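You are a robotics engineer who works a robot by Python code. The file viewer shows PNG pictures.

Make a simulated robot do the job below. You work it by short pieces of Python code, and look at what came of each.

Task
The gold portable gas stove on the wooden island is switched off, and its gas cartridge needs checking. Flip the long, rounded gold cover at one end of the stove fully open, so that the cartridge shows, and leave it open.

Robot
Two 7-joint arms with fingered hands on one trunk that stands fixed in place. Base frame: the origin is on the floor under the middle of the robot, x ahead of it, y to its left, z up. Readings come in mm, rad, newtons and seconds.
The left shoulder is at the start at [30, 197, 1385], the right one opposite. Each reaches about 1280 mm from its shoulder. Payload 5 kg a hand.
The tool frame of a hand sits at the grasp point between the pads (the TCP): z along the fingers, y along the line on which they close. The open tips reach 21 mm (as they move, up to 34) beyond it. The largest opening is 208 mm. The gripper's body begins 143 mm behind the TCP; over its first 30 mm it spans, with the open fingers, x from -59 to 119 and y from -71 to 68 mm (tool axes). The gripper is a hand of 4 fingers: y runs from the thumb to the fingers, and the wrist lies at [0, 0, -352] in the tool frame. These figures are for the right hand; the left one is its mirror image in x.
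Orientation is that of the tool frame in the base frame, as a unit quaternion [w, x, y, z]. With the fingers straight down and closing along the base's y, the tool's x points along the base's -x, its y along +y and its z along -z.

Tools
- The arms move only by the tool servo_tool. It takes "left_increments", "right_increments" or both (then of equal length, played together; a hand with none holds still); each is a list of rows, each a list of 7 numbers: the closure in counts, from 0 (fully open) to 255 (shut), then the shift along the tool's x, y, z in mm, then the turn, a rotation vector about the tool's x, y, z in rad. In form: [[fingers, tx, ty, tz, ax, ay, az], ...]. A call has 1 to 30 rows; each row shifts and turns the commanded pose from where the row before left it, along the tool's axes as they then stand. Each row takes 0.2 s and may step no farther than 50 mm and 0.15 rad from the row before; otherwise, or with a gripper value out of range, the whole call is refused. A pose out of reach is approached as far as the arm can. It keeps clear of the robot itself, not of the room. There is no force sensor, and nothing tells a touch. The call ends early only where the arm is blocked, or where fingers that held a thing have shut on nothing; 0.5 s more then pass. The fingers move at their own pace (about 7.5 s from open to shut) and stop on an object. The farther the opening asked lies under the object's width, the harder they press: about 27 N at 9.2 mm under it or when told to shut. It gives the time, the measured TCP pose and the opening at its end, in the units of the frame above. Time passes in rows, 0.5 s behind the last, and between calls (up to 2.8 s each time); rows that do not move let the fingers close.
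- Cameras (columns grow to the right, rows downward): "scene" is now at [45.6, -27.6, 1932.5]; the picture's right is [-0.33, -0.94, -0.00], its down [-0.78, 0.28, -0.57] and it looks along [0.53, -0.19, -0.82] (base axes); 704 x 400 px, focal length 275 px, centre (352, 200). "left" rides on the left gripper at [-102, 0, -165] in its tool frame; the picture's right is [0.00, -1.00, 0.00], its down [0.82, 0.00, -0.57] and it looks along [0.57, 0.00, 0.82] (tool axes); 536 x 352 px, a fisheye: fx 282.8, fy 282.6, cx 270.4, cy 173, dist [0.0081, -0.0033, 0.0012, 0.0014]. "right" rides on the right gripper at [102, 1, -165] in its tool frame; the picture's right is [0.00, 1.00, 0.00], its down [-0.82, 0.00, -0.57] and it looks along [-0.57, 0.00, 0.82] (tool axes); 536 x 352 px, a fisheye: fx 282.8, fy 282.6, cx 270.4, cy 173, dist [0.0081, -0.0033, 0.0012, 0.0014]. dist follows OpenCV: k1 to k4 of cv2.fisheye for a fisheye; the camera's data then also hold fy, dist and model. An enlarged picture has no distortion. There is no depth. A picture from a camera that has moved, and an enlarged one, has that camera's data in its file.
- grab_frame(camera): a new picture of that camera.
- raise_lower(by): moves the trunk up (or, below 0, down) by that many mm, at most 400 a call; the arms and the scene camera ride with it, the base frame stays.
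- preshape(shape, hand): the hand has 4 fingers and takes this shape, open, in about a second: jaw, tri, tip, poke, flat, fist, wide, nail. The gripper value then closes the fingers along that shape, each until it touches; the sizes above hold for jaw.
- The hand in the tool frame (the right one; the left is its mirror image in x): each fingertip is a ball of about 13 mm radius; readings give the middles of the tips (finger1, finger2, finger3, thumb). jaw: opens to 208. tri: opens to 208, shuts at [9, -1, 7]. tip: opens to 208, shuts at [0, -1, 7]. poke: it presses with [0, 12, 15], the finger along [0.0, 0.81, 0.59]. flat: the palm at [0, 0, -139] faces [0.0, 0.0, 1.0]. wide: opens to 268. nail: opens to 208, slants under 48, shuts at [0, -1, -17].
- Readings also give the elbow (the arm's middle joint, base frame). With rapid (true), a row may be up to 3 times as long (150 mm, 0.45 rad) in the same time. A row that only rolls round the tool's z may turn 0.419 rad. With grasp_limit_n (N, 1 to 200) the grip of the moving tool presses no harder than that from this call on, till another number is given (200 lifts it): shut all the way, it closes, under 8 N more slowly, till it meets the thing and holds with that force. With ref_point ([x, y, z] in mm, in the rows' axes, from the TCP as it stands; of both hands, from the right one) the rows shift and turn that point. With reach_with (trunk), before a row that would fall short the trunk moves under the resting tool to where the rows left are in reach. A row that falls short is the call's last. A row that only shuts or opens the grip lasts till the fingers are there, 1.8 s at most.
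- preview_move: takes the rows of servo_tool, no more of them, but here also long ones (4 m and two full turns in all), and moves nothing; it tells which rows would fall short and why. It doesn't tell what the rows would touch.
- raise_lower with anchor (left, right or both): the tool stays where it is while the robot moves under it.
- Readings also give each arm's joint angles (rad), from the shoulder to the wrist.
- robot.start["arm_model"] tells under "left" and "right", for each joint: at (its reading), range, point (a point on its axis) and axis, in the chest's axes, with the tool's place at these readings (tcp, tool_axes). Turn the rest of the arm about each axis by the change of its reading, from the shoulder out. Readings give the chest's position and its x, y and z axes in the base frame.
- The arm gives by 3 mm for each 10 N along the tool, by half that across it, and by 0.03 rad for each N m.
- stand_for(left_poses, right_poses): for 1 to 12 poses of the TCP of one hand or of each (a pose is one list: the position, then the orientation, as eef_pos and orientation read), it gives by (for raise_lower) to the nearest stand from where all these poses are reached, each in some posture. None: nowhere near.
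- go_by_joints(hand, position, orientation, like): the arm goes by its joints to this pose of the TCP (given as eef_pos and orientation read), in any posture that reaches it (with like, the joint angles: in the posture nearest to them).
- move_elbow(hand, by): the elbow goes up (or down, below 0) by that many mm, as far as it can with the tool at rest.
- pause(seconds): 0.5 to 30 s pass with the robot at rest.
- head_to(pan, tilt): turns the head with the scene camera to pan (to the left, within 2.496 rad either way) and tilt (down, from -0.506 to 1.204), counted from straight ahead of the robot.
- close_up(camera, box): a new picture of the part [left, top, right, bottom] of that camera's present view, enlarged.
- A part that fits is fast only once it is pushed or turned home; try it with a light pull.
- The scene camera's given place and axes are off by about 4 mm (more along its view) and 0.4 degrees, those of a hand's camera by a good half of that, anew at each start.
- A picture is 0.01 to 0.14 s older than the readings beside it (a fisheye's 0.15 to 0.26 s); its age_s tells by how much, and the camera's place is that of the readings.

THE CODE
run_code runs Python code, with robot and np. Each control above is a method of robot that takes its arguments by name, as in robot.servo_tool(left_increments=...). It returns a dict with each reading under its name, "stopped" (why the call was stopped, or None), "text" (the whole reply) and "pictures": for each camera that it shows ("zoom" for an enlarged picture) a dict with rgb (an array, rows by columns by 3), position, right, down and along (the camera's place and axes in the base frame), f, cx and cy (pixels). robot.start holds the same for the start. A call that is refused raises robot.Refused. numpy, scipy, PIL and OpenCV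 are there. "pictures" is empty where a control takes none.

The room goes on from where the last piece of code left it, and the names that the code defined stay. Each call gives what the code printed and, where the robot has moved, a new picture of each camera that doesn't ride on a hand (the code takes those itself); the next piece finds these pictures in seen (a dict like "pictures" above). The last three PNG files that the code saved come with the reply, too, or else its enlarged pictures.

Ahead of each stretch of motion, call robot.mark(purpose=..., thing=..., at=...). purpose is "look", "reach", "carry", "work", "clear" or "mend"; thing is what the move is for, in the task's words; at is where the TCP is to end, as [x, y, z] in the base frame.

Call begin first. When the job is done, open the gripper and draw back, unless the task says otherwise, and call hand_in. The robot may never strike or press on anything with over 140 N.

Request:
begin()

```text
The code runs in /workdir/runs/start0.
time: 0.0
left_eef_pos: [753.6, 37.5, 1227.3]
left_orientation: [-0.001, 0.0, 1.0, 0.0]
left_finger_gap: 207.8
left_shape: jaw
left_fingertips: [[-37.7, 116.7, 8.6], [-0.2, 117.3, 7.4], [36.7, 117.0, 7.4], [0.0, -119.6, 6.7]]
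left_joint angles: [-0.443, 0.74, -0.241, 1.398, -0.197, 1.114, 1.923]
left_elbow: [352.3, 174.3, 1736.1]
right_eef_pos: [511.4, -577.6, 1202.2]
right_orientation: [-0.001, -0.001, 1.0, 0.001]
right_finger_gap: 208.1
right_shape: jaw
right_fingertips: [[36.3, 116.3, 8.6], [0.0, 116.0, 9.5], [-37.5, 116.1, 9.1], [-0.3, -118.9, 5.9]]
right_joint angles: [0.581, 0.223, 0.028, 1.824, -0.377, 0.937, -1.925]
right_elbow: [155.5, -429.4, 1789.2]
trunk travel left (down, up): [-237.0, 253.0]
chest position: [4.2, -2.5, 1383.2]
chest axes: [[1.0, -0.0002, -0.0037], [0.0002, 1.0, 0.0017], [0.0037, -0.0017, 1.0]]
head pan, tilt: [-0.342, 0.963]
at 0 s; pictures: scene
```

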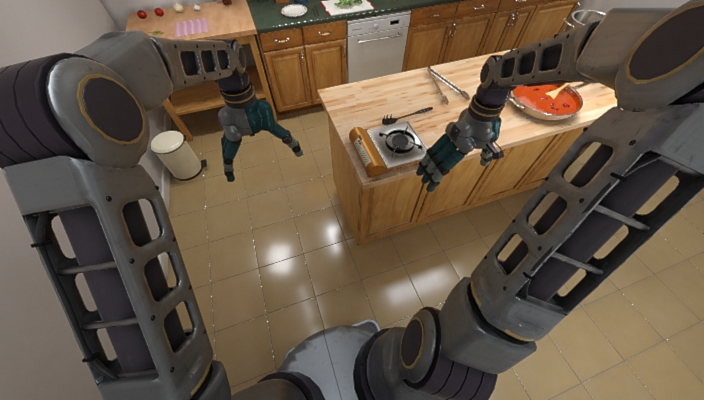

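```python
from PIL import Image
s=robot.start
print(s.keys())
p=s['pictures']['scene']
print({k:v for k,v in p.items() if k!='rgb'})
z=robot.close_up(camera='scene',box=[335,105,445,190])
print(z['text'])
Z1=z['pictures']['zoom']
print({k:v for k,v in Z1.items() if k!='rgb'},Z1['rgb'].shape)
Image.fromarray(Z1['rgb']).save('z1.png')
for c in ['left','right']:
    g=robot.grab_frame(camera=c)
    pp=g['pictures'][c]
    print({k:v for k,v in pp.items() if k!='rgb'})
    Image.fromarray(pp['rgb']).save(c+'.png')
print(s['arm_model'])
```

```text
dict_keys(['stopped', 'text', 'time', 'left_eef_pos', 'left_orientation', 'left_finger_gap', 'left_shape', 'left_fingertips', 'left_joint angles', 'left_elbow', 'right_eef_pos', 'right_orientation', 'right_finger_gap', 'right_shape', 'right_fingertips', 'right_joint angles', 'right_elbow', 'trunk travel left (down, up)', 'chest position', 'chest axes', 'head pan, tilt', 'pictures', 'arm_model'])
{'position': array([  45.6,  -27.6, 1932.5]), 'right': array([-3.349e-01, -9.423e-01, -4.000e-04]), 'down': array([-0.776 ,  0.276 , -0.5672]), 'along': array([ 0.5345, -0.1896, -0.8236]), 'f': 275.1, 'cx': 352.0, 'cy': 200.0, 'age_s': 0.032}
4.71 times; it has an f, cx and cy of its own
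{'position': array([  45.6,  -27.6, 1932.5]), 'right': array([-3.349e-01, -9.423e-01, -4.000e-04]), 'down': array([-0.776 ,  0.276 , -0.5672]), 'along': array([ 0.5345, -0.1896, -0.8236]), 'f': 1294.4, 'cx': 173.2, 'cy': 447.1, 'age_s': 0.032} (400, 704, 3)
{'position': array([ 854.9,   35.6, 1392.3]), 'right': array([ 7.2e-03, -1.0e+00, -4.0e-04]), 'down': array([-0.8198, -0.006 ,  0.5726]), 'along': array([-0.5725, -0.0038, -0.8198]), 'f': 282.8, 'cx': 270.4, 'cy': 173.0, 'fy': 282.6, 'dist': array([ 0.0081, -0.0033,  0.0012,  0.0014]), 'model': 'fisheye', 'age_s': 0.215}
{'position': array([ 408.4, -578.2, 1368. ]), 'right': array([0.005 , 1.    , 0.0021]), 'down': array([ 0.8203, -0.0053,  0.5718]), 'along': array([ 0.5718, -0.0011, -0.8204]), 'f': 282.8, 'cx': 270.4, 'cy': 173.0, 'fy': 282.6, 'dist': array([ 0.0081, -0.0033,  0.0012,  0.0014]), 'model': 'fisheye', 'age_s': 0.191}
{'left': {'at': [-0.44349, 0.73967, -0.24103, 1.39731, -0.19687, 1.11422, 1.92248], 'range': [[-2.25147, 2.25147], [-1.46608, 2.05949], [-2.56563, 2.56563], [0.03491, 2.56563], [-2.86234, 2.86234], [-2.00713, 2.00713], [-3.00197, 3.00197]], 'point': [[25.5, 138.0, -165.6], [24.9, 199.3, 1.5], [111.8, 196.9, 115.6], [347.1, 177.7, 357.0], [486.8, 135.5, 333.8], [740.8, 42.3, 203.5], [741.3, 42.1, 133.5]], 'axis': [[-0.0035, 0.3445, 0.9388], [0.4302, 0.848, -0.3096], [-0.6059, 0.017, -0.7954], [0.2581, 0.9499, -0.1763], [-0.8459, 0.3103, 0.4339], [0.3444, 0.9388, -0.0001], [-0.0073, 0.0027, 1.0]], 'slides': [False, False, False, False, False, False, False], 'tcp': [743.3, 41.3, -148.7], 'tool_axes': [[-1.0, -0.0001, -0.0073], [-0.0001, 1.0, -0.0027], [0.0073, -0.0027, -1.0]]}, 'right': {'at': [0.58189, 0.22393, 0.02862, 1.82352, -0.37734, 0.93654, -1.9244], 'range': [[-2.25147, 2.25147], [-1.46608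, 2.05949], [-2.56563, 2.56563], [0.03491, 2.56563], [-2.86234, 2.86234], [-2.00713, 2.00713], [-3.00197, 3.00197]], 'point': [[25.5, -133.7, -165.2], [24.9, -194.5, 2.2], [51.0, -258.7, 127.8], [147.9, -426.0, 404.6], [271.8, -488.6, 354.1], [499.8, -572.9, 177.9], [500.3, -573.1, 107.9]], 'axis': [[0.0035, 0.3413, -0.94], [0.5485, 0.7853, 0.2871], [0.1822, -0.4474, 0.8756], [0.5249, 0.7972, 0.2982], [0.7595, -0.2805, -0.5869], [0.3464, 0.9381, -0.0002], [0.0065, -0.0026, -1.0]], 'slides': [False, False, False, False, False, False, False], 'tcp': [502.1, -573.8, -174.3], 'tool_axes': [[-1.0, 0.0, -0.0065], [0.0, 1.0, -0.0026], [0.0065, -0.0026, -1.0]]}}
at 0 s; pictures: z1.png, left.png, right.png
```

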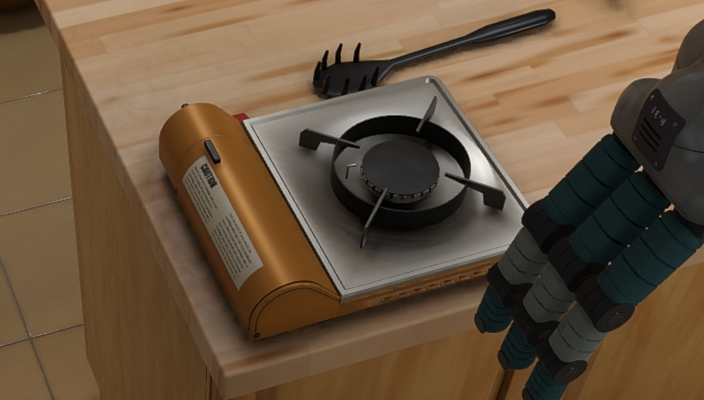

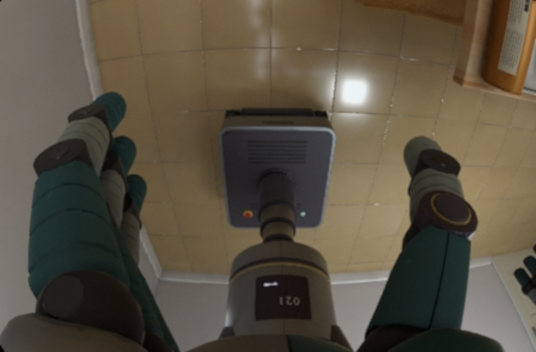

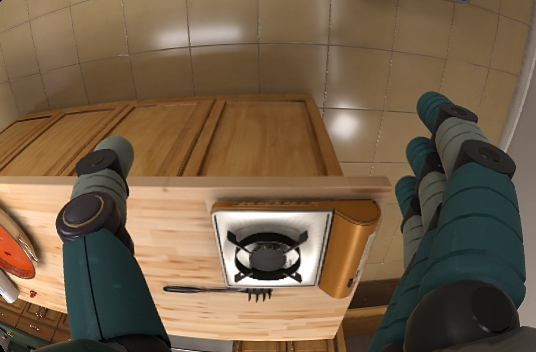

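```python
z=robot.close_up(camera='scene',box=[340,120,400,185]); Z2=z['pictures']['zoom']; print(z['text'])
Image.fromarray(Z2['rgb']).resize((1408,800),Image.LANCZOS).save('z2.png')
z=robot.close_up(camera='right',box=[295,185,405,310]); Z3=z['pictures']['zoom']; print(z['text'],Z3['rgb'].shape)
Image.fromarray(Z3['rgb']).resize((1072,704),Image.LANCZOS).save('z3.png')
z=robot.close_up(camera='left',box=[446,0,536,110]); Z4=z['pictures']['zoom']; print(z['text'])
Image.fromarray(Z4['rgb']).resize((1072,704),Image.LANCZOS).save('z4.png')
for Z in (Z2,Z3,Z4): print({k:v for k,v in Z.items() if k!='rgb'})
```

```text
6.15 times; it has an f, cx and cy of its own
3.57 times; it has an f, cx and cy of its own (536, 536, 3)
1.98 times; it has an f, cx and cy of its own
{'position': array([  45.6,  -27.6, 1932.5]), 'right': array([-3.349e-01, -9.423e-01, -4.000e-04]), 'down': array([-0.776 ,  0.276 , -0.5672]), 'along': array([ 0.5345, -0.1896, -0.8236]), 'f': 1692.7, 'cx': 241.2, 'cy': 492.3, 'age_s': 0.032}
{'position': array([ 408.4, -578.2, 1368. ]), 'right': array([0.005 , 1.    , 0.0021]), 'down': array([ 0.8203, -0.0053,  0.5718]), 'along': array([ 0.5718, -0.0011, -0.8204]), 'f': 1009.2, 'cx': -60.3, 'cy': -43.2, 'age_s': 0.191}
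{'position': array([ 854.9,   35.6, 1392.3]), 'right': array([ 7.2e-03, -1.0e+00, -4.0e-04]), 'down': array([-0.8198, -0.006 ,  0.5726]), 'along': array([-0.5725, -0.0038, -0.8198]), 'f': 559.1, 'cx': -406.6, 'cy': 647.9, 'age_s': 0.215}
at 0 s; pictures: z2.png, z3.png, z4.png
```

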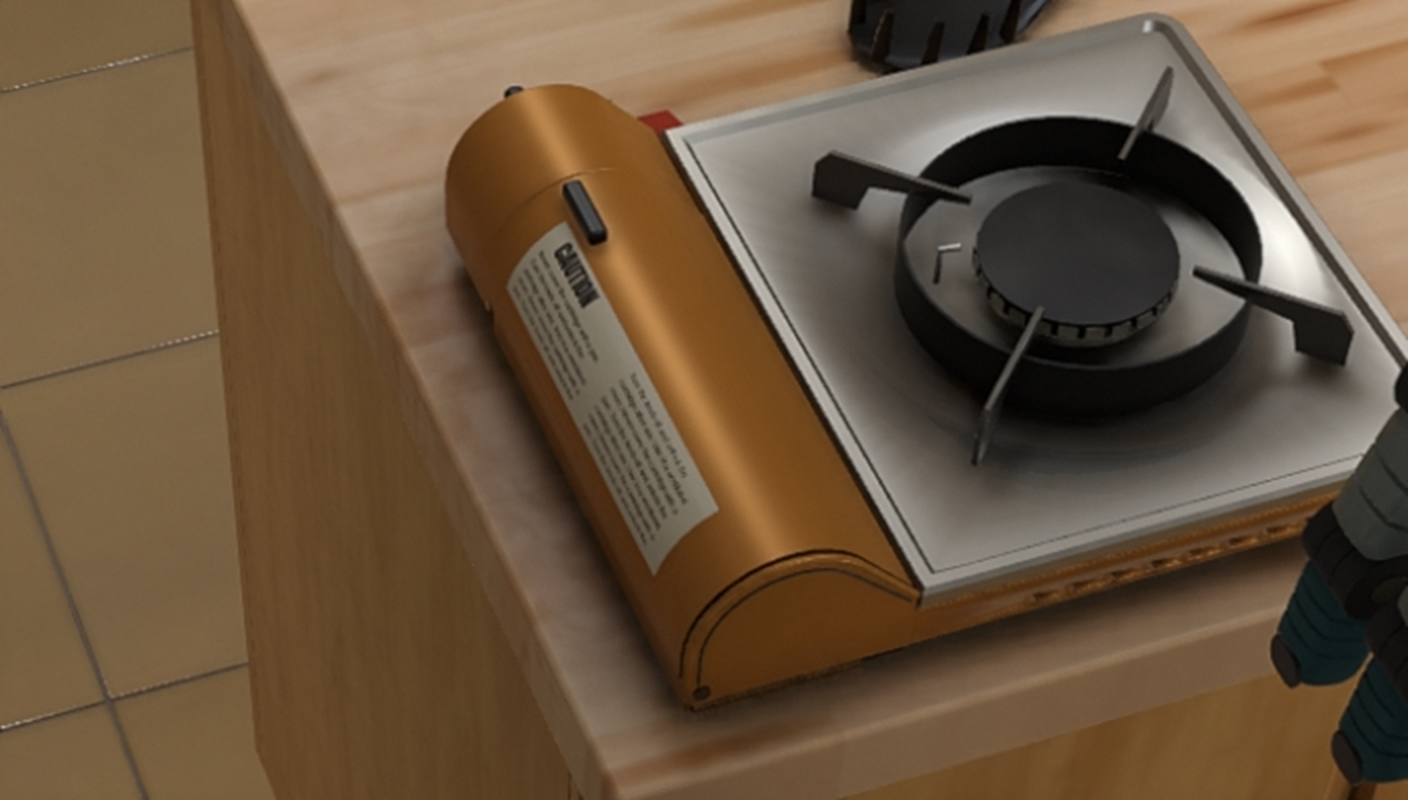

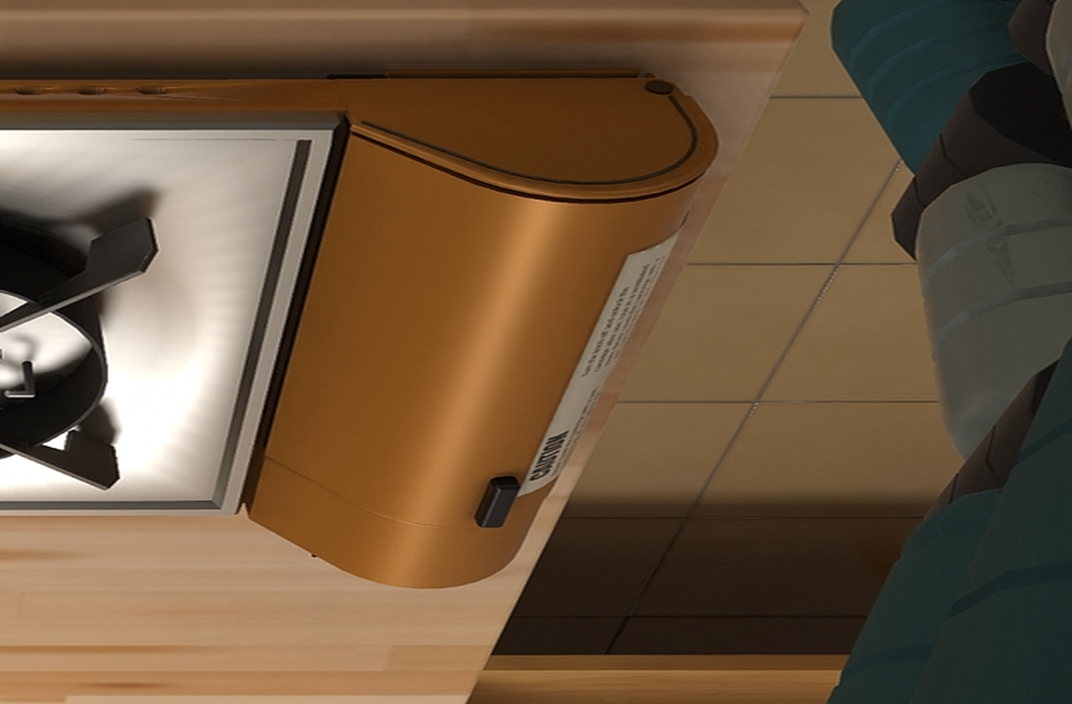

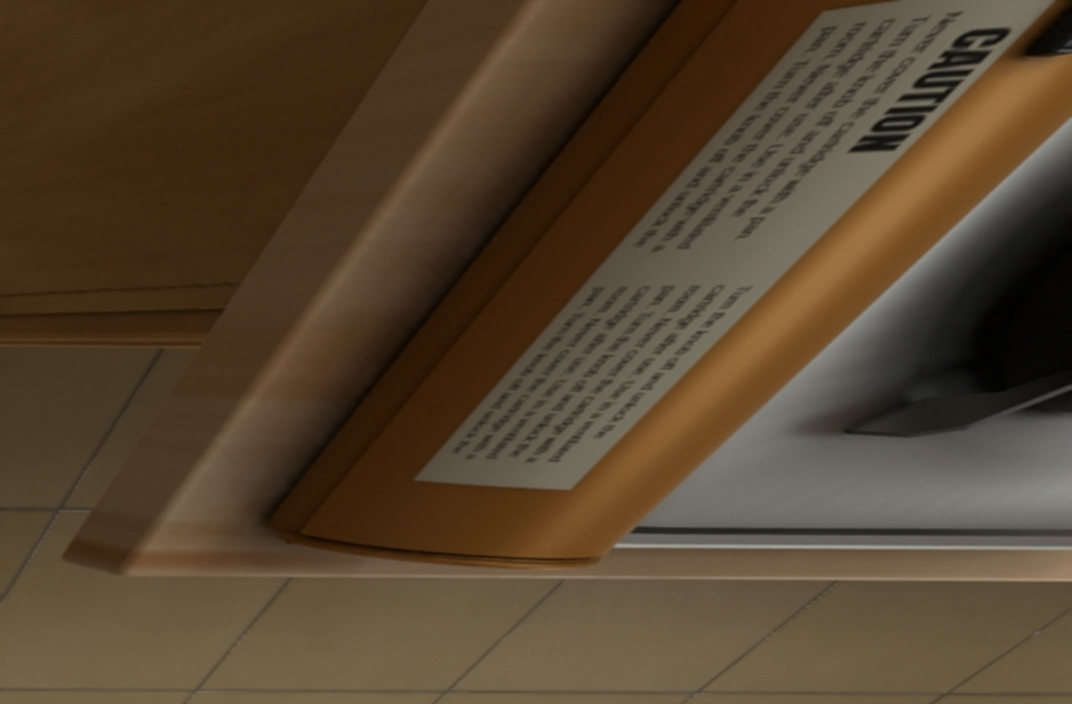

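```python
print(Z2['rgb'].shape,Z3['rgb'].shape,Z4['rgb'].shape)
import cv2
def ray(P,u,v):
    x=(u-P['cx'])/P['f']; y=(v-P['cy'])/P.get('fy',P['f'])
    if P.get('model')=='fisheye':
        K=np.array([[P['f'],0,P['cx']],[0,P['fy'],P['cy']],[0,0,1]])
        x,y=cv2.fisheye.undistortPoints(np.array([[[u,v]]],float),K,np.array(P['dist']))[0,0]
    d=P['along']+x*P['right']+y*P['down']
    return np.array(P['position'],float),d/np.linalg.norm(d)
def tri(*obs):
    A=np.zeros((3,3));b=np.zeros(3);R=[ray(*o) for o in obs]
    for o,d in R:
        M=np.eye(3)-np.outer(d,d);A+=M;b+=M@o
    X=np.linalg.solve(A,b)
    return X.round(1),[round(float(np.linalg.norm(np.cross(X-o,d))),1) for o,d in R]
def proj(P,X):
    d=np.array(X,float)-P['position']; c=np.array([d@P['right'],d@P['down'],d@P['along']])
    if P.get('model')=='fisheye':
        K=np.array([[P['f'],0,P['cx']],[0,P['fy'],P['cy']],[0,0,1]])
        return cv2.fisheye.projectPoints(c.reshape(1,1,3),np.zeros(3),np.zeros(3),K,np.array(P['dist']))[0][0,0]
    return np.array([P['cx']+P['f']*c[0]/c[2],P['cy']+P['f']*c[1]/c[2]])
def onplane(P,u,v,ax,val):
    o,d=ray(P,u,v); return (o+d*(val-o[ax])/d[ax]).round(1)
def save(P,name,k=2):
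    h,w=P['rgb'].shape[:2]
    Image.fromarray(P['rgb']).resize((w*k,h*k),Image.LANCZOS).save(name)
a=robot.close_up(camera='scene',box=[352,129,372,143])['pictures']['zoom']
b=robot.close_up(camera='right',box=[335,262,375,302])['pictures']['zoom']
Z5,Z6=a,b
save(a,'a.png');save(b,'b.png');save(Z3,'z3.png')
for Z in (a,b): print({k:v for k,v in Z.items() if k in('f','cx','cy')},Z['rgb'].shape)
```

```text
(400, 704, 3) (536, 536, 3) (536, 536, 3)
{'f': 4401.1, 'cx': 192.0, 'cy': 1224.0} (400, 704, 3)
{'f': 1999.5, 'cx': -390.5, 'cy': -578.8} (536, 536, 3)
at 0 s; pictures: a.png, b.png, z3.png
```

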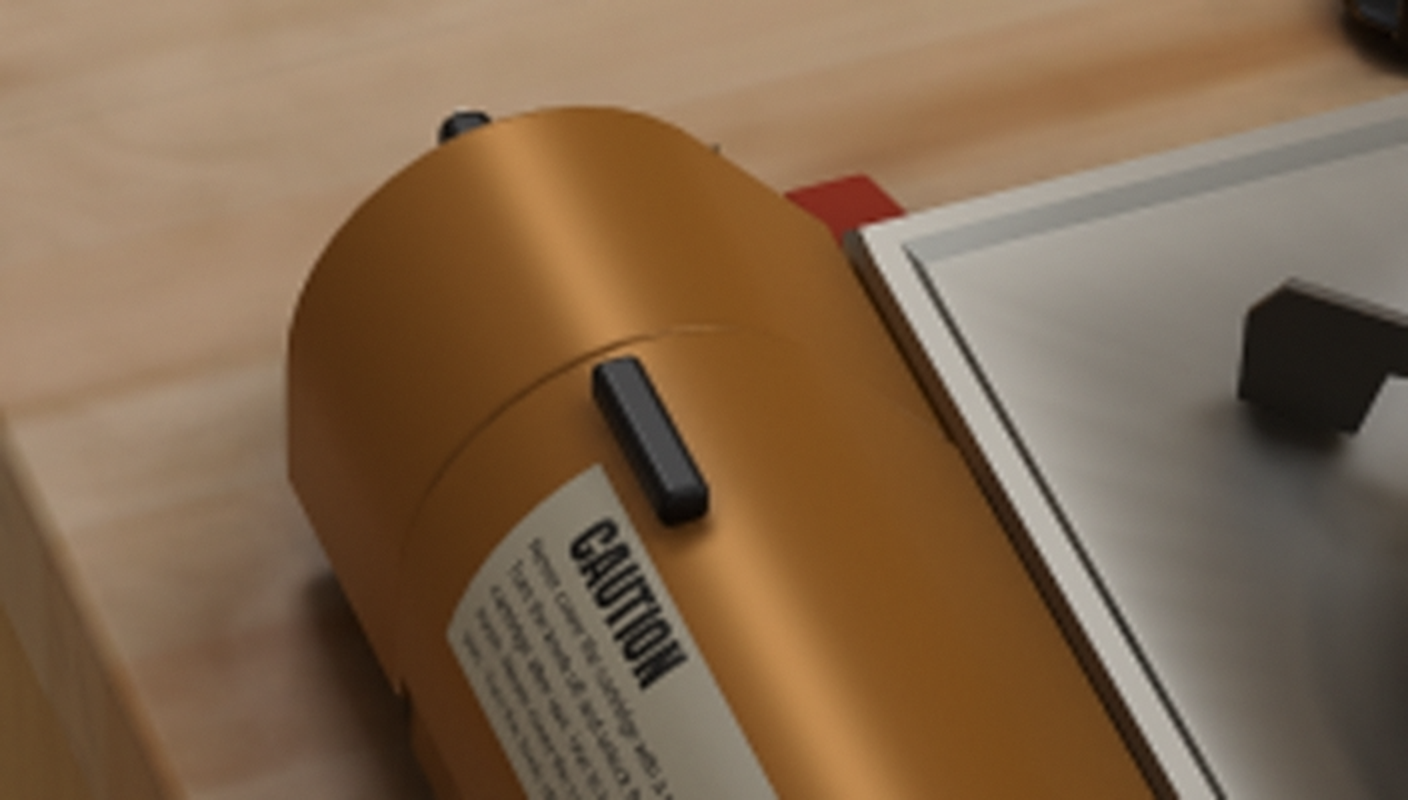

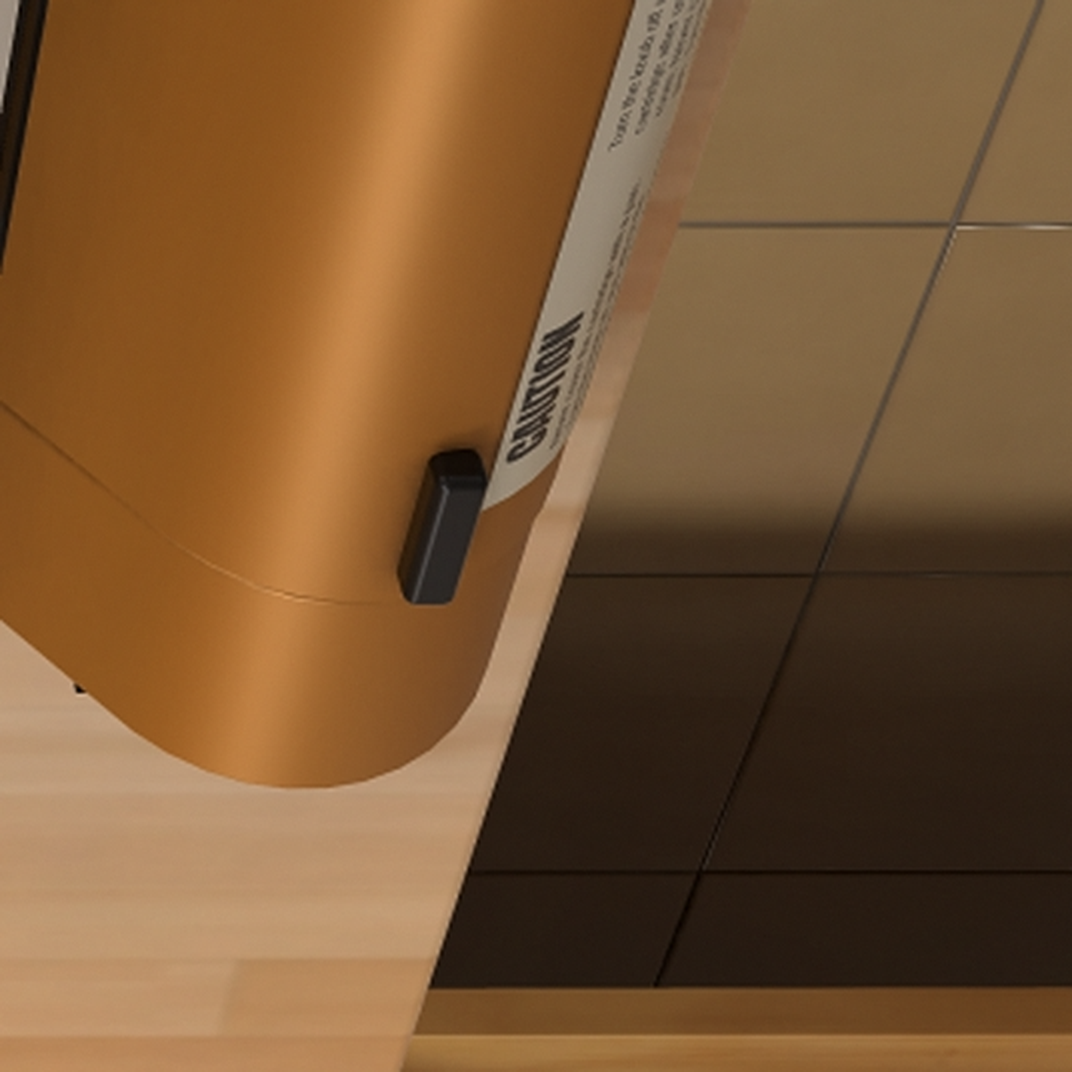

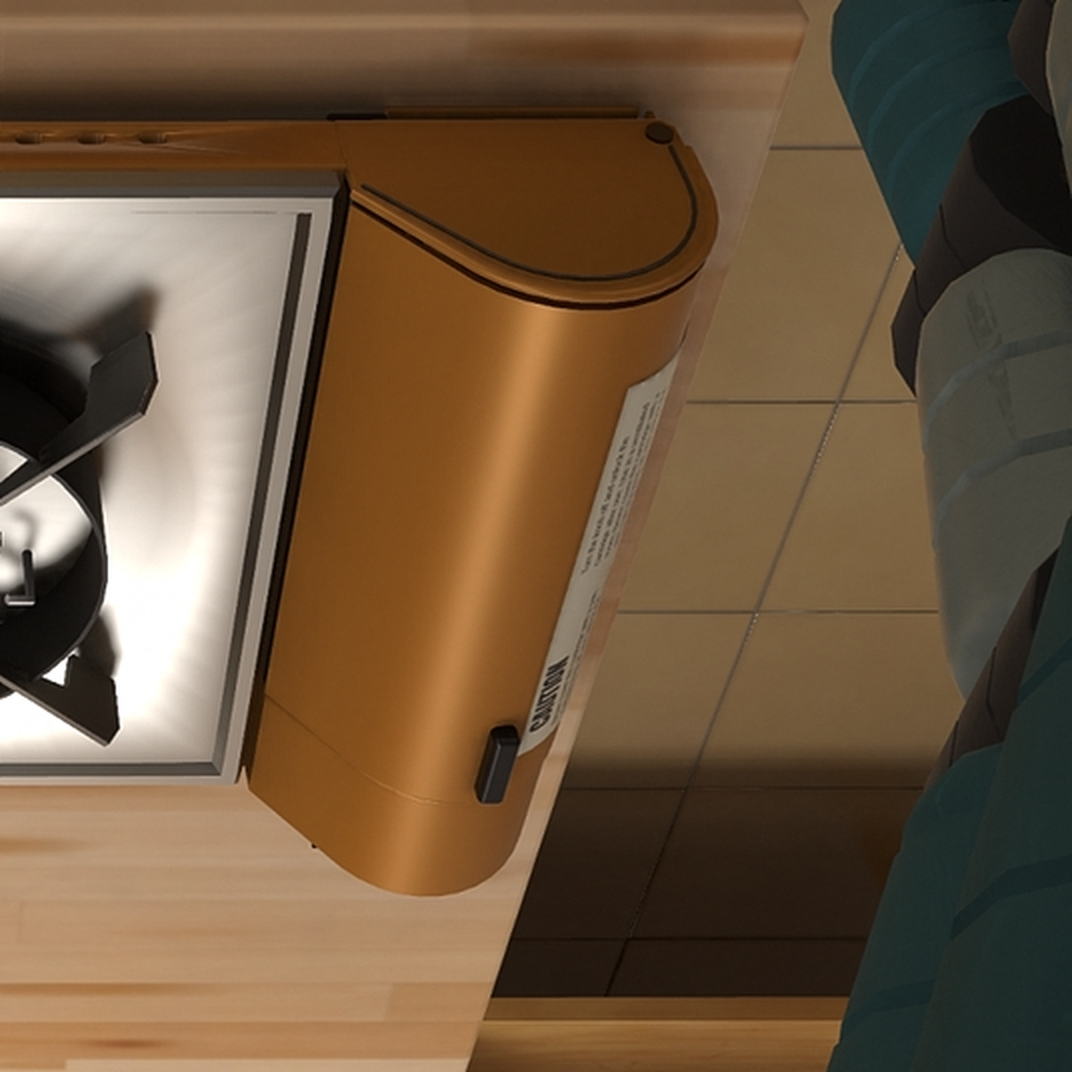

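```python
def H(P,u,v,k=2): return (P,u/k,v/k)
def L4(u,v): return (Z4,u/2,v*536/704)
print('rivet',tri(H(Z2,702,693),H(Z3,659,132)))
print('tab near top',tri(H(Z5,686,487),H(Z6,463,483)))
print('tab far top',tri(H(Z5,619,361),H(Z6,433,602)))
print('tab near bottom',tri(H(Z5,686,522),H(Z6,455,451)))
print('island corner top',tri(H(Z2,603,769),H(Z3,806,18),L4(125,573)))
print('label near top',tri(H(Z2,718,510),H(Z3,628,388),L4(572,489)))
print('label far top',tri(H(Z5,599,464),H(Z6,483,509)))
print('label near bot',tri(H(Z2,655,574),L4(415,479)))
print('label far bot',tri(H(Z2,507,287),L4(822,11)))
print('tray near left corner',tri(H(Z2,923,597),H(Z3,334,197)))
print('tray far left corner',tri(H(Z5,862,229),H(Z3,238,781)))
print('cover free edge near',tri(H(Z2,916,588),H(Z3,352,202)))
print('cover free edge far',tri(H(Z5,950,440),H(Z3,267,696)))
print('cover bottom near',tri(H(Z2,680,678),L4(298,533)))
```

```text
rivet (array([ 768.7, -370.8,  960.7]), [3.2, 3.2])
tab near top (array([ 951. , -396.1, 1021.9]), [2.6, 2.6])
tab far top (array([ 979.2, -396. , 1023.1]), [2.1, 2.1])
tab near bottom (array([ 950. , -395.9, 1016.7]), [2.0, 2.0])
island corner top (array([ 748. , -327.9,  946.3]), [11.3, 8.7, 3.8])
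label near top (array([ 802.7, -387.9, 1017.7]), [3.9, 2.0, 2.7])
label far top (array([ 967.1, -388.5, 1015.4]), [2.1, 2.1])
label near bot (array([ 802.5, -361.8,  994.8]), [3.0, 3.0])
label far bot (array([ 958. , -360.3,  996.4]), [3.5, 3.5])
tray near left corner (array([ 774.1, -460. ,  976.9]), [1.4, 1.4])
tray far left corner (array([1039.7, -460.5,  978.9]), [2.6, 2.6])
cover free edge near (array([ 773.5, -456.5,  981.7]), [2.9, 2.9])
cover free edge far (array([ 989.8, -455.9,  979.7]), [2.1, 2.1])
cover bottom near (array([ 772.6, -361.1,  970. ]), [2.8, 2.8])
at 0 s; pictures: none, as the robot has not moved
```

```python
Z7=robot.close_up(camera='scene',box=[205,90,320,190])['pictures']['zoom']
Z8=robot.close_up(camera='right',box=[50,120,170,250])['pictures']['zoom']
Z9=robot.close_up(camera='right',box=[325,170,395,240])['pictures']['zoom']
save(Z7,'a.png');save(Z8,'b.png');save(Z9,'c.png')
```

```text
at 0 s; pictures: a.png, b.png, c.png
```

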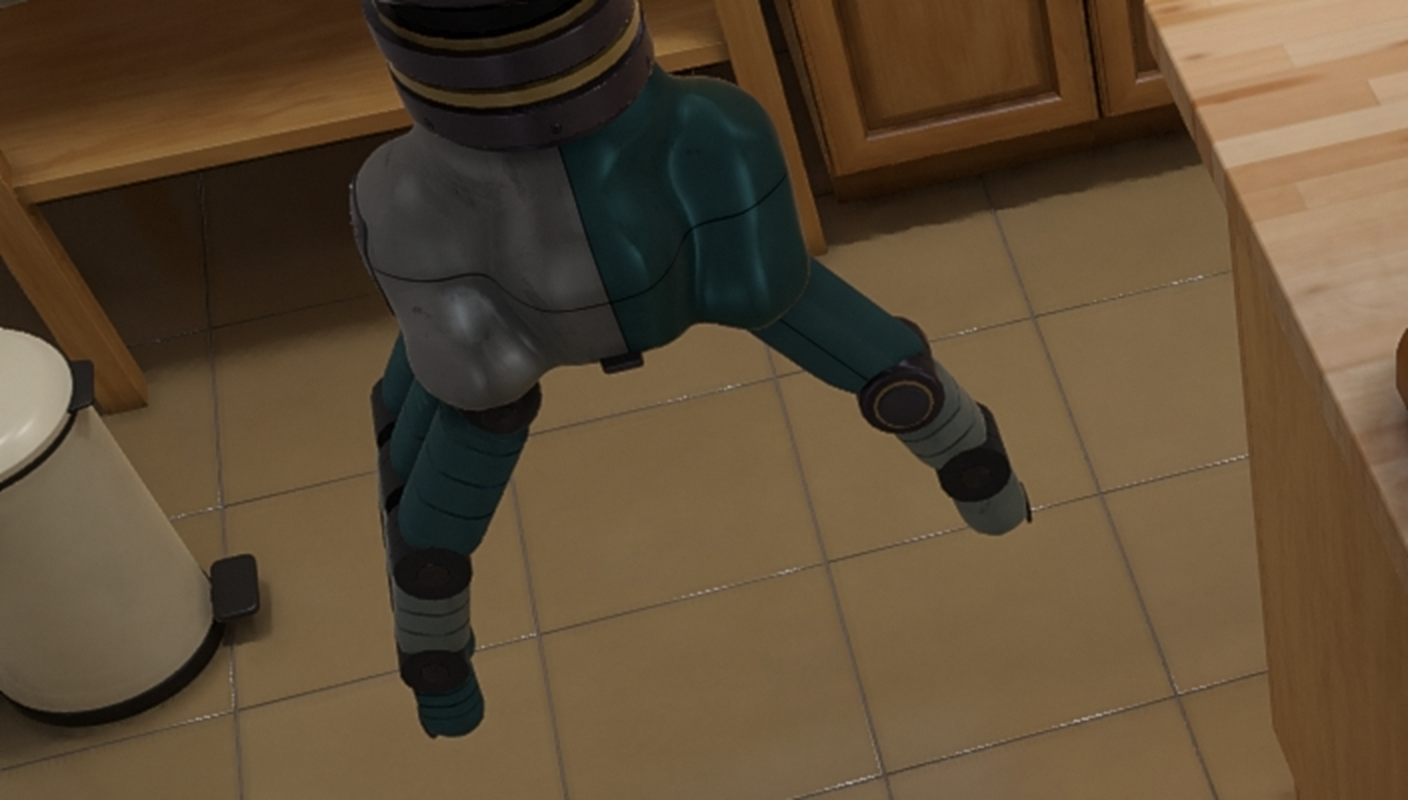

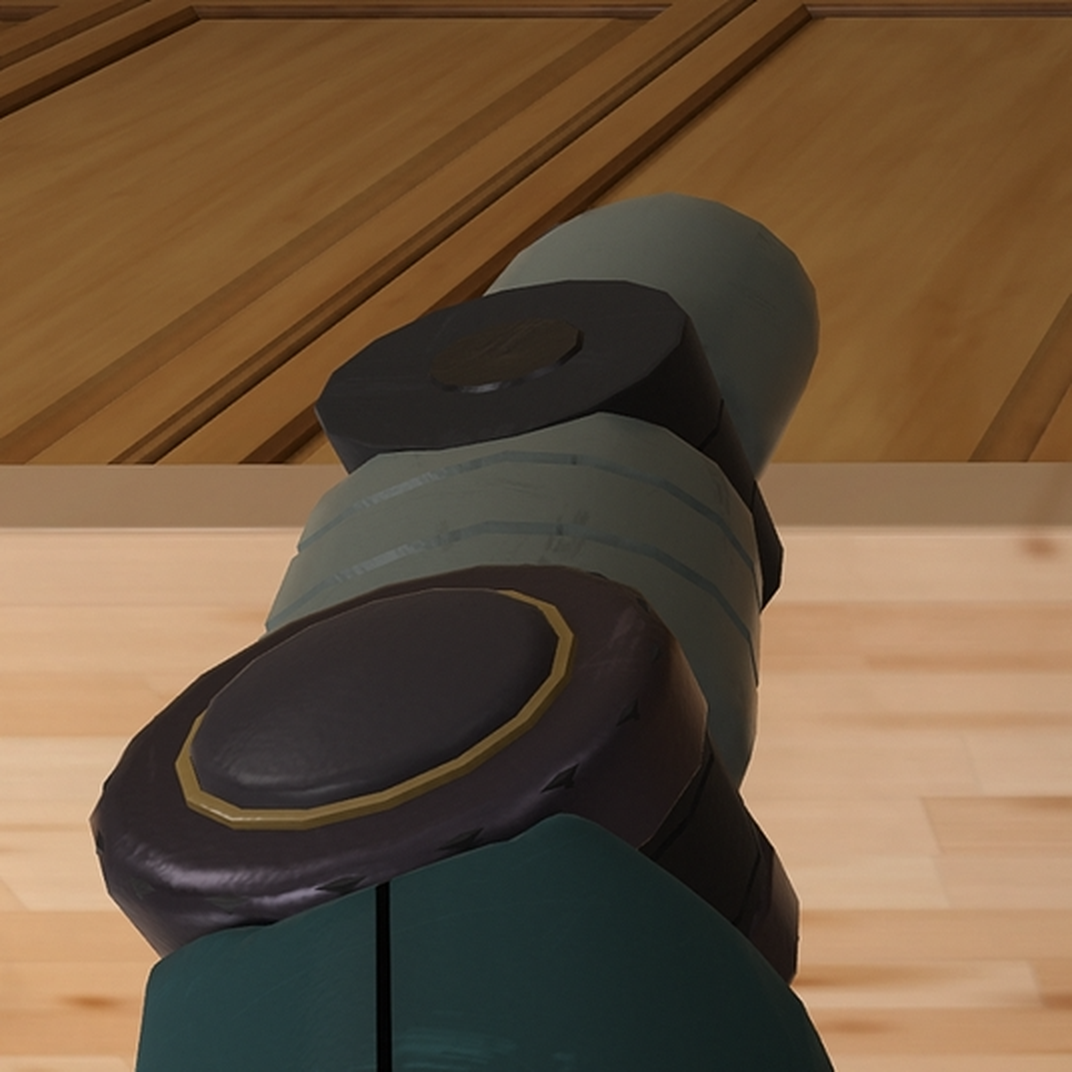

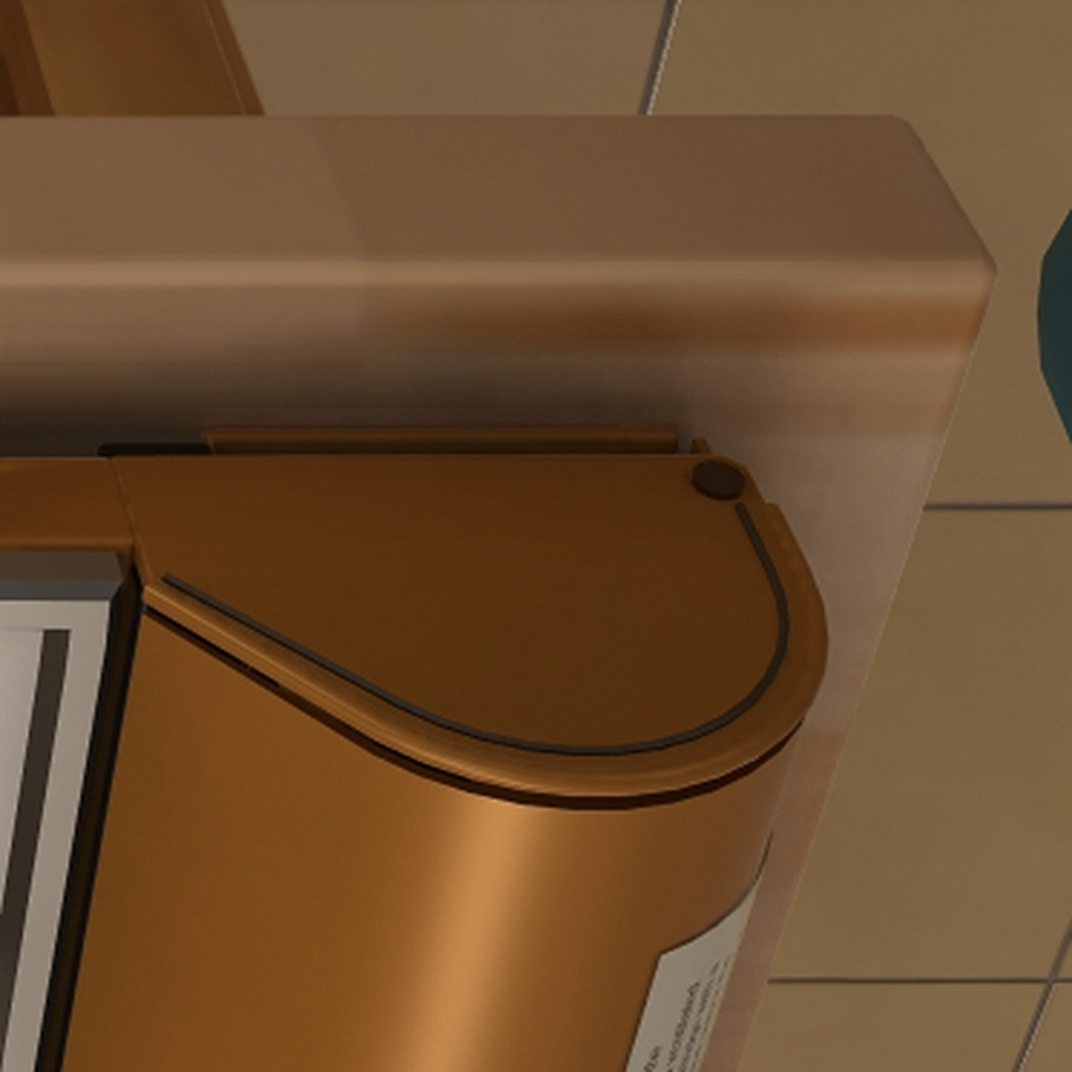

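```python
from scipy.spatial.transform import Rotation as Rot
print('rivet',onplane(*H(Z9,718,480),0,768.7))
for uv in [(145,611),(250,678),(370,755),(450,789),(520,805),(600,811),(680,801),(740,779),(780,750),(802,718)]:
    print(onplane(*H(Z9,*uv),0,773))
for uv in [(828,640),(778,505),(112,458),(690,455)]: print('edge',onplane(*H(Z9,*uv),0,770))
print('corner',onplane(*H(Z9,993,270),0,748),tri(H(Z9,993,270),L4(125,573)))
def q2R(q): return Rot.from_quat([q[1],q[2],q[3],q[0]]).as_matrix()
def R2q(R):
    q=Rot.from_matrix(R).as_quat(); return [q[3],q[0],q[1],q[2]]
R0=q2R(s['right_orientation']);p0=np.array(s['right_eef_pos'])
def totool(P,p,R):
    Q=dict(P);Q['position']=R.T@(P['position']-p)
    for k in('right','down','along'):Q[k]=R.T@P[k]
    return Q
T8=totool(Z8,p0,R0)
print({k:v for k,v in T8.items() if k!='rgb'})
print(onplane(*H(T8,507,353),0,15),onplane(*H(T8,375,700),0,18), proj(T8,s['right_fingertips'][3])*2)
def Rx(a): return Rot.from_rotvec([np.radians(a),0,0]).as_matrix()
def Ry(a): return Rot.from_rotvec([0,np.radians(a),0]).as_matrix()
def Rz(a): return Rot.from_rotvec([0,0,np.radians(a)]).as_matrix()
Rd=np.diag([-1.,1,-1])
hinge=np.array([965,-371,961.]);tab=np.array([965,-396,1022.])
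for tilt in (20,30,40):
  for roll in (0,180):
    poses=[]
    for a in (0,30,60,90,110):
        R=Rx(-a)@Ry(-tilt)@Rd@Rz(roll); p=hinge+Rx(-a)@(tab-hinge)
        poses.append(list(p)+R2q(R))
    print(tilt,roll,robot.stand_for(right_poses=poses)['text'],'|',robot.stand_for(left_poses=poses)['text'])
print((Ry(-30)@Rd).round(2))
```

```text
rivet [ 768.7 -369.2  956.3]
[ 773.  -455.7  978.5]
[ 773.  -443.9  992. ]
[ 773.  -431.  1006.7]
[ 773.  -421.9 1013. ]
[ 773.  -413.5 1016. ]
[ 773.  -403.2 1017.2]
[ 773.  -392.1 1015.4]
[ 773.  -382.9 1011.5]
[ 773.  -375.8 1006.2]
[ 773.  -370.9 1000.2]
edge [ 770.  -363.9  988.2]
edge [ 770.  -361.6  960.3]
edge [ 770.  -455.3  949.3]
edge [ 770.  -370.8  949.3]
corner [ 748.  -326.3  933.9] (array([ 743.1, -330.3,  940.6]), [0.3, 0.3])
{'position': array([ 1.03332057e+02, -6.22736132e-02, -1.65594330e+02]), 'right': array([-6.99777821e-03,  9.99990214e-01, -1.12007564e-04]), 'down': array([-0.81914366, -0.00579419, -0.57345054]), 'along': array([-0.57343466, -0.00388488,  0.81924978]), 'f': 831.9, 'cx': 844.2, 'cy': 220.0, 'age_s': 0.191}
[  15.  -120.   -22.9] [ 18.  -97.4 -76.1] [707.55776791 334.0084011 ]
20 0 by: None | by: None
20 180 by: None | by: None
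30 0 by: None | by: None
30 180 by: None | by: None
40 0 by: None | by: None
40 180 by: None | by: None
[[-0.87  0.    0.5 ]
 [ 0.    1.    0.  ]
 [-0.5   0.   -0.87]]
at 0 s; pictures: scene
```

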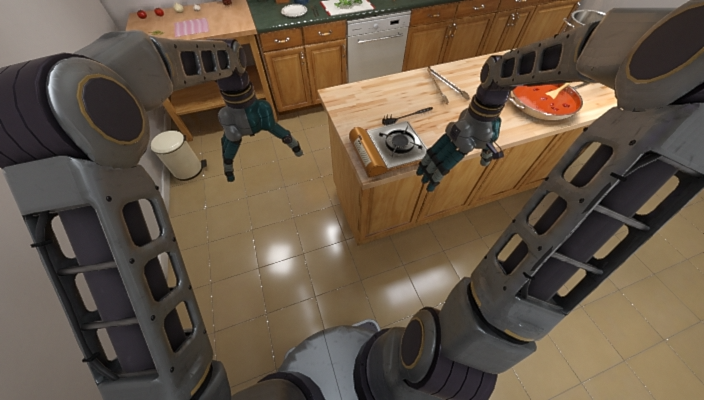

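```python
hinge=np.array([965,-370,958.]);tab=np.array([965,-396,1022.])
for tilt in (20,30,40,50):
  for roll in (0,180):
    out=[]
    for a in (0,30,60,90,110):
        R=Rx(-a)@Ry(-tilt)@Rd@Rz(roll); p=hinge+Rx(-a)@(tab-hinge)
        ps=[[float(x) for x in list(p)+R2q(R)]]
        out.append((a,robot.stand_for(right_poses=ps)['text'][4:],robot.stand_for(left_poses=ps)['text'][4:]))
    print(tilt,roll,out)
```

```text
20 0 [(0, '0.0', 'None'), (30, '0.0', 'None'), (60, '0.0', '-100.0'), (90, '-200.0', '-200.0'), (110, 'None', 'None')]
20 180 [(0, '0.0', 'None'), (30, '0.0', 'None'), (60, '0.0', '-100.0'), (90, '-200.0', '-200.0'), (110, 'None', 'None')]
30 0 [(0, '0.0', 'None'), (30, '0.0', '0.0'), (60, '100.0', '-200.0'), (90, '-200.0', '-200.0'), (110, '-200.0', '-200.0')]
30 180 [(0, '0.0', 'None'), (30, '0.0', '0.0'), (60, '0.0', '-200.0'), (90, '-200.0', '-200.0'), (110, '-200.0', '-200.0')]
40 0 [(0, '0.0', 'None'), (30, '0.0', '-100.0'), (60, '0.0', '-200.0'), (90, '-100.0', '-200.0'), (110, '-200.0', '-200.0')]
40 180 [(0, '0.0', 'None'), (30, '0.0', '-100.0'), (60, '0.0', '-200.0'), (90, '-100.0', '-200.0'), (110, '-200.0', '-200.0')]
50 0 [(0, '0.0', 'None'), (30, '0.0', '-100.0'), (60, '0.0', '-200.0'), (90, '-100.0', '-200.0'), (110, '-200.0', '-200.0')]
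50 180 [(0, '0.0', 'None'), (30, '0.0', '-100.0'), (60, '0.0', '-200.0'), (90, '-100.0', '-200.0'), (110, '-200.0', '-200.0')]
at 0 s; pictures: scene
```

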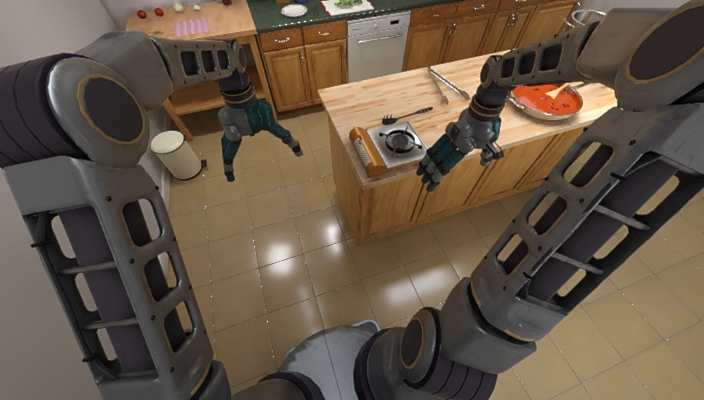

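```python
from scipy.spatial.transform import Slerp
RL=q2R(s['left_orientation']);pL=np.array(s['left_eef_pos'])
T7=totool(Z7,pL,RL)
print('nail',onplane(*H(T7,1030,522),0,0),'ball',onplane(*H(T7,992,502),0,0),proj(T7,s['left_fingertips'][3])*2)
TH=np.array([0,-119.3,6.3])
def pose_from_thumb(b,R): return (np.array(b,float)-R@TH,R)
def rows_from(poses,start,grip=0):
    p,R=start;rows=[]
    for p2,R2 in poses:
        rows.append([grip]+[float(x) for x in R.T@(p2-p)]+[float(x) for x in Rot.from_matrix(R.T@R2).as_rotvec()])
        p,R=p2,R2
    return rows
def ease(n): 
    t=np.arange(1,n+1)/n; return 0.5*t+0.5*(3*t**2-2*t**3)
def hand(a,tilt=35): return Rx(-a)@Ry(-tilt)@Rd
def line(b0,R0,b1,R1,n,via=None):
    sl=Slerp([0,1],Rot.from_matrix([R0,R1]));b0=np.array(b0,float);b1=np.array(b1,float)
    c=(b0+b1)/2 if via is None else np.array(via,float)
    return [pose_from_thumb((1-t)**2*b0+2*t*(1-t)*c+t*t*b1,sl(min(t,1)).as_matrix()) for t in ease(n)]
b_start=pL+RL@TH
b_hover=np.array([960,-422,1075.]); b_c=np.array([965,-411,1030.])
P1=line(b_start,RL,b_hover,hand(20),14,via=[900,-350,1190])
P2=line(b_hover,hand(20),b_c,hand(20),3)
P3=[pose_from_thumb(hinge+Rx(-f)@(b_c-hinge),hand(20+0.45*f)) for f in range(10,121,10)]
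rows=rows_from(P1+P2+P3,(pL,RL))
print(np.round([np.linalg.norm(r[1:4]) for r in rows],0))
print(robot.preview_move(left_increments=rows)['text'])
print(P1[-1][0],P3[-1][0])
```

```text
nail [   0.  -131.5   13.7] ball [   0.  -117.    -3.8] [1001.43291862  517.43608677]
[26. 33. 38. 41. 42. 42. 41. 38. 35. 32. 28. 24. 19. 15. 14. 19. 14. 10.
 11. 12. 13. 14. 15. 16. 16. 17. 18. 19. 19.]
every row is in reach
left fingertips at the last pose, as now bent (base frame): [[995.0, -202.0, 739.0], [965.0, -223.0, 733.0], [934.0, -243.0, 727.0], [963.0, -286.0, 961.0]]
[ 956.38646845 -308.12962139 1039.04642903] [ 961.38646845 -249.30189163  844.25099132]
at 0 s; pictures: scene
```

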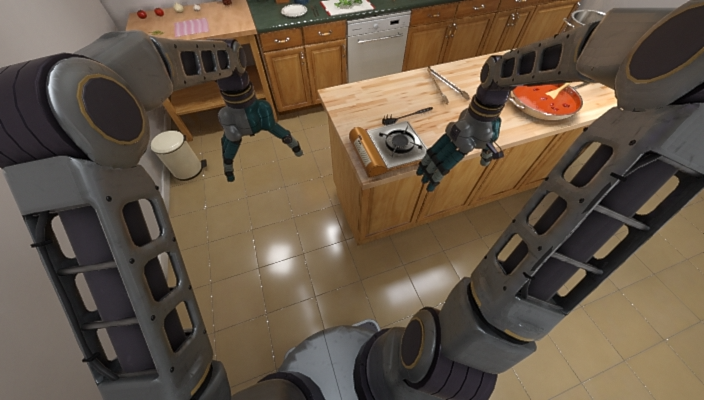

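```python
robot.mark(purpose='reach',thing='gold cover of the gas stove',at=[float(x) for x in P2[-1][0]])
r=robot.servo_tool(left_increments=rows_from(P1,(pL,RL)))
print(r['text'])
cmd=P1[-1]
def thumb(r): return np.array(r['left_eef_pos'])+q2R(r['left_orientation'])@np.array(r['left_fingertips'][3])
print('thumb',thumb(r))
def zoom_at(cam,X,w,h=None):
    P=robot.grab_frame(camera=cam)['pictures'][cam]; u,v=proj(P,X); h=h or w
    Hh,W=P['rgb'].shape[:2]
    box=[max(0,u-w/2),max(0,v-h/2),min(W,u+w/2),min(Hh,v+h/2)]
    return P,robot.close_up(camera=cam,box=[int(round(x)) for x in box])['pictures']['zoom']
PL,ZL=zoom_at('left',[965,-405,1030],130)
PR,ZR=zoom_at('right',[965,-405,1045],70)
save(PL,'a.png');save(ZL,'b.png');save(ZR,'c.png')
```

```text
time: 3.5
left_eef_pos: [954.7, -308.0, 1039.1]
left_orientation: [0.299, -0.052, 0.938, -0.166]
left_finger_gap: 207.8
left_shape: jaw
left_fingertips: [[-37.7, 116.7, 8.6], [-0.2, 117.3, 7.4], [36.7, 117.0, 7.4], [0.0, -119.6, 6.7]]
left_joint angles: [-0.63, 1.311, -0.328, 1.124, -0.138, 0.199, 2.323]
left_elbow: [420.6, -27.8, 1554.7]
right_eef_pos: [511.1, -577.5, 1202.6]
right_orientation: [-0.001, -0.001, 1.0, 0.001]
right_finger_gap: 208.1
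right_shape: jaw
right_fingertips: [[36.3, 116.3, 8.6], [0.0, 116.0, 9.5], [-37.5, 116.1, 9.1], [-0.3, -118.9, 5.9]]
right_joint angles: [0.579, 0.222, 0.03, 1.826, -0.379, 0.937, -1.922]
right_elbow: [153.4, -427.3, 1786.8]
left joints allow a turn about the tool's z of: [5.934, -1.571]
trunk travel left (down, up): [-237.0, 253.0]
chest position: [5.7, -3.9, 1384.6]
chest axes: [[1.0, 0.0, -0.0037], [0.0, 1.0, 0.0028], [0.0037, -0.0028, 1.0]]
head pan, tilt: [-0.342, 0.963]
thumb [ 958.37044287 -422.23729746 1074.9527226 ]
at 3 s; pictures: scene, a.png, b.png, c.png
```

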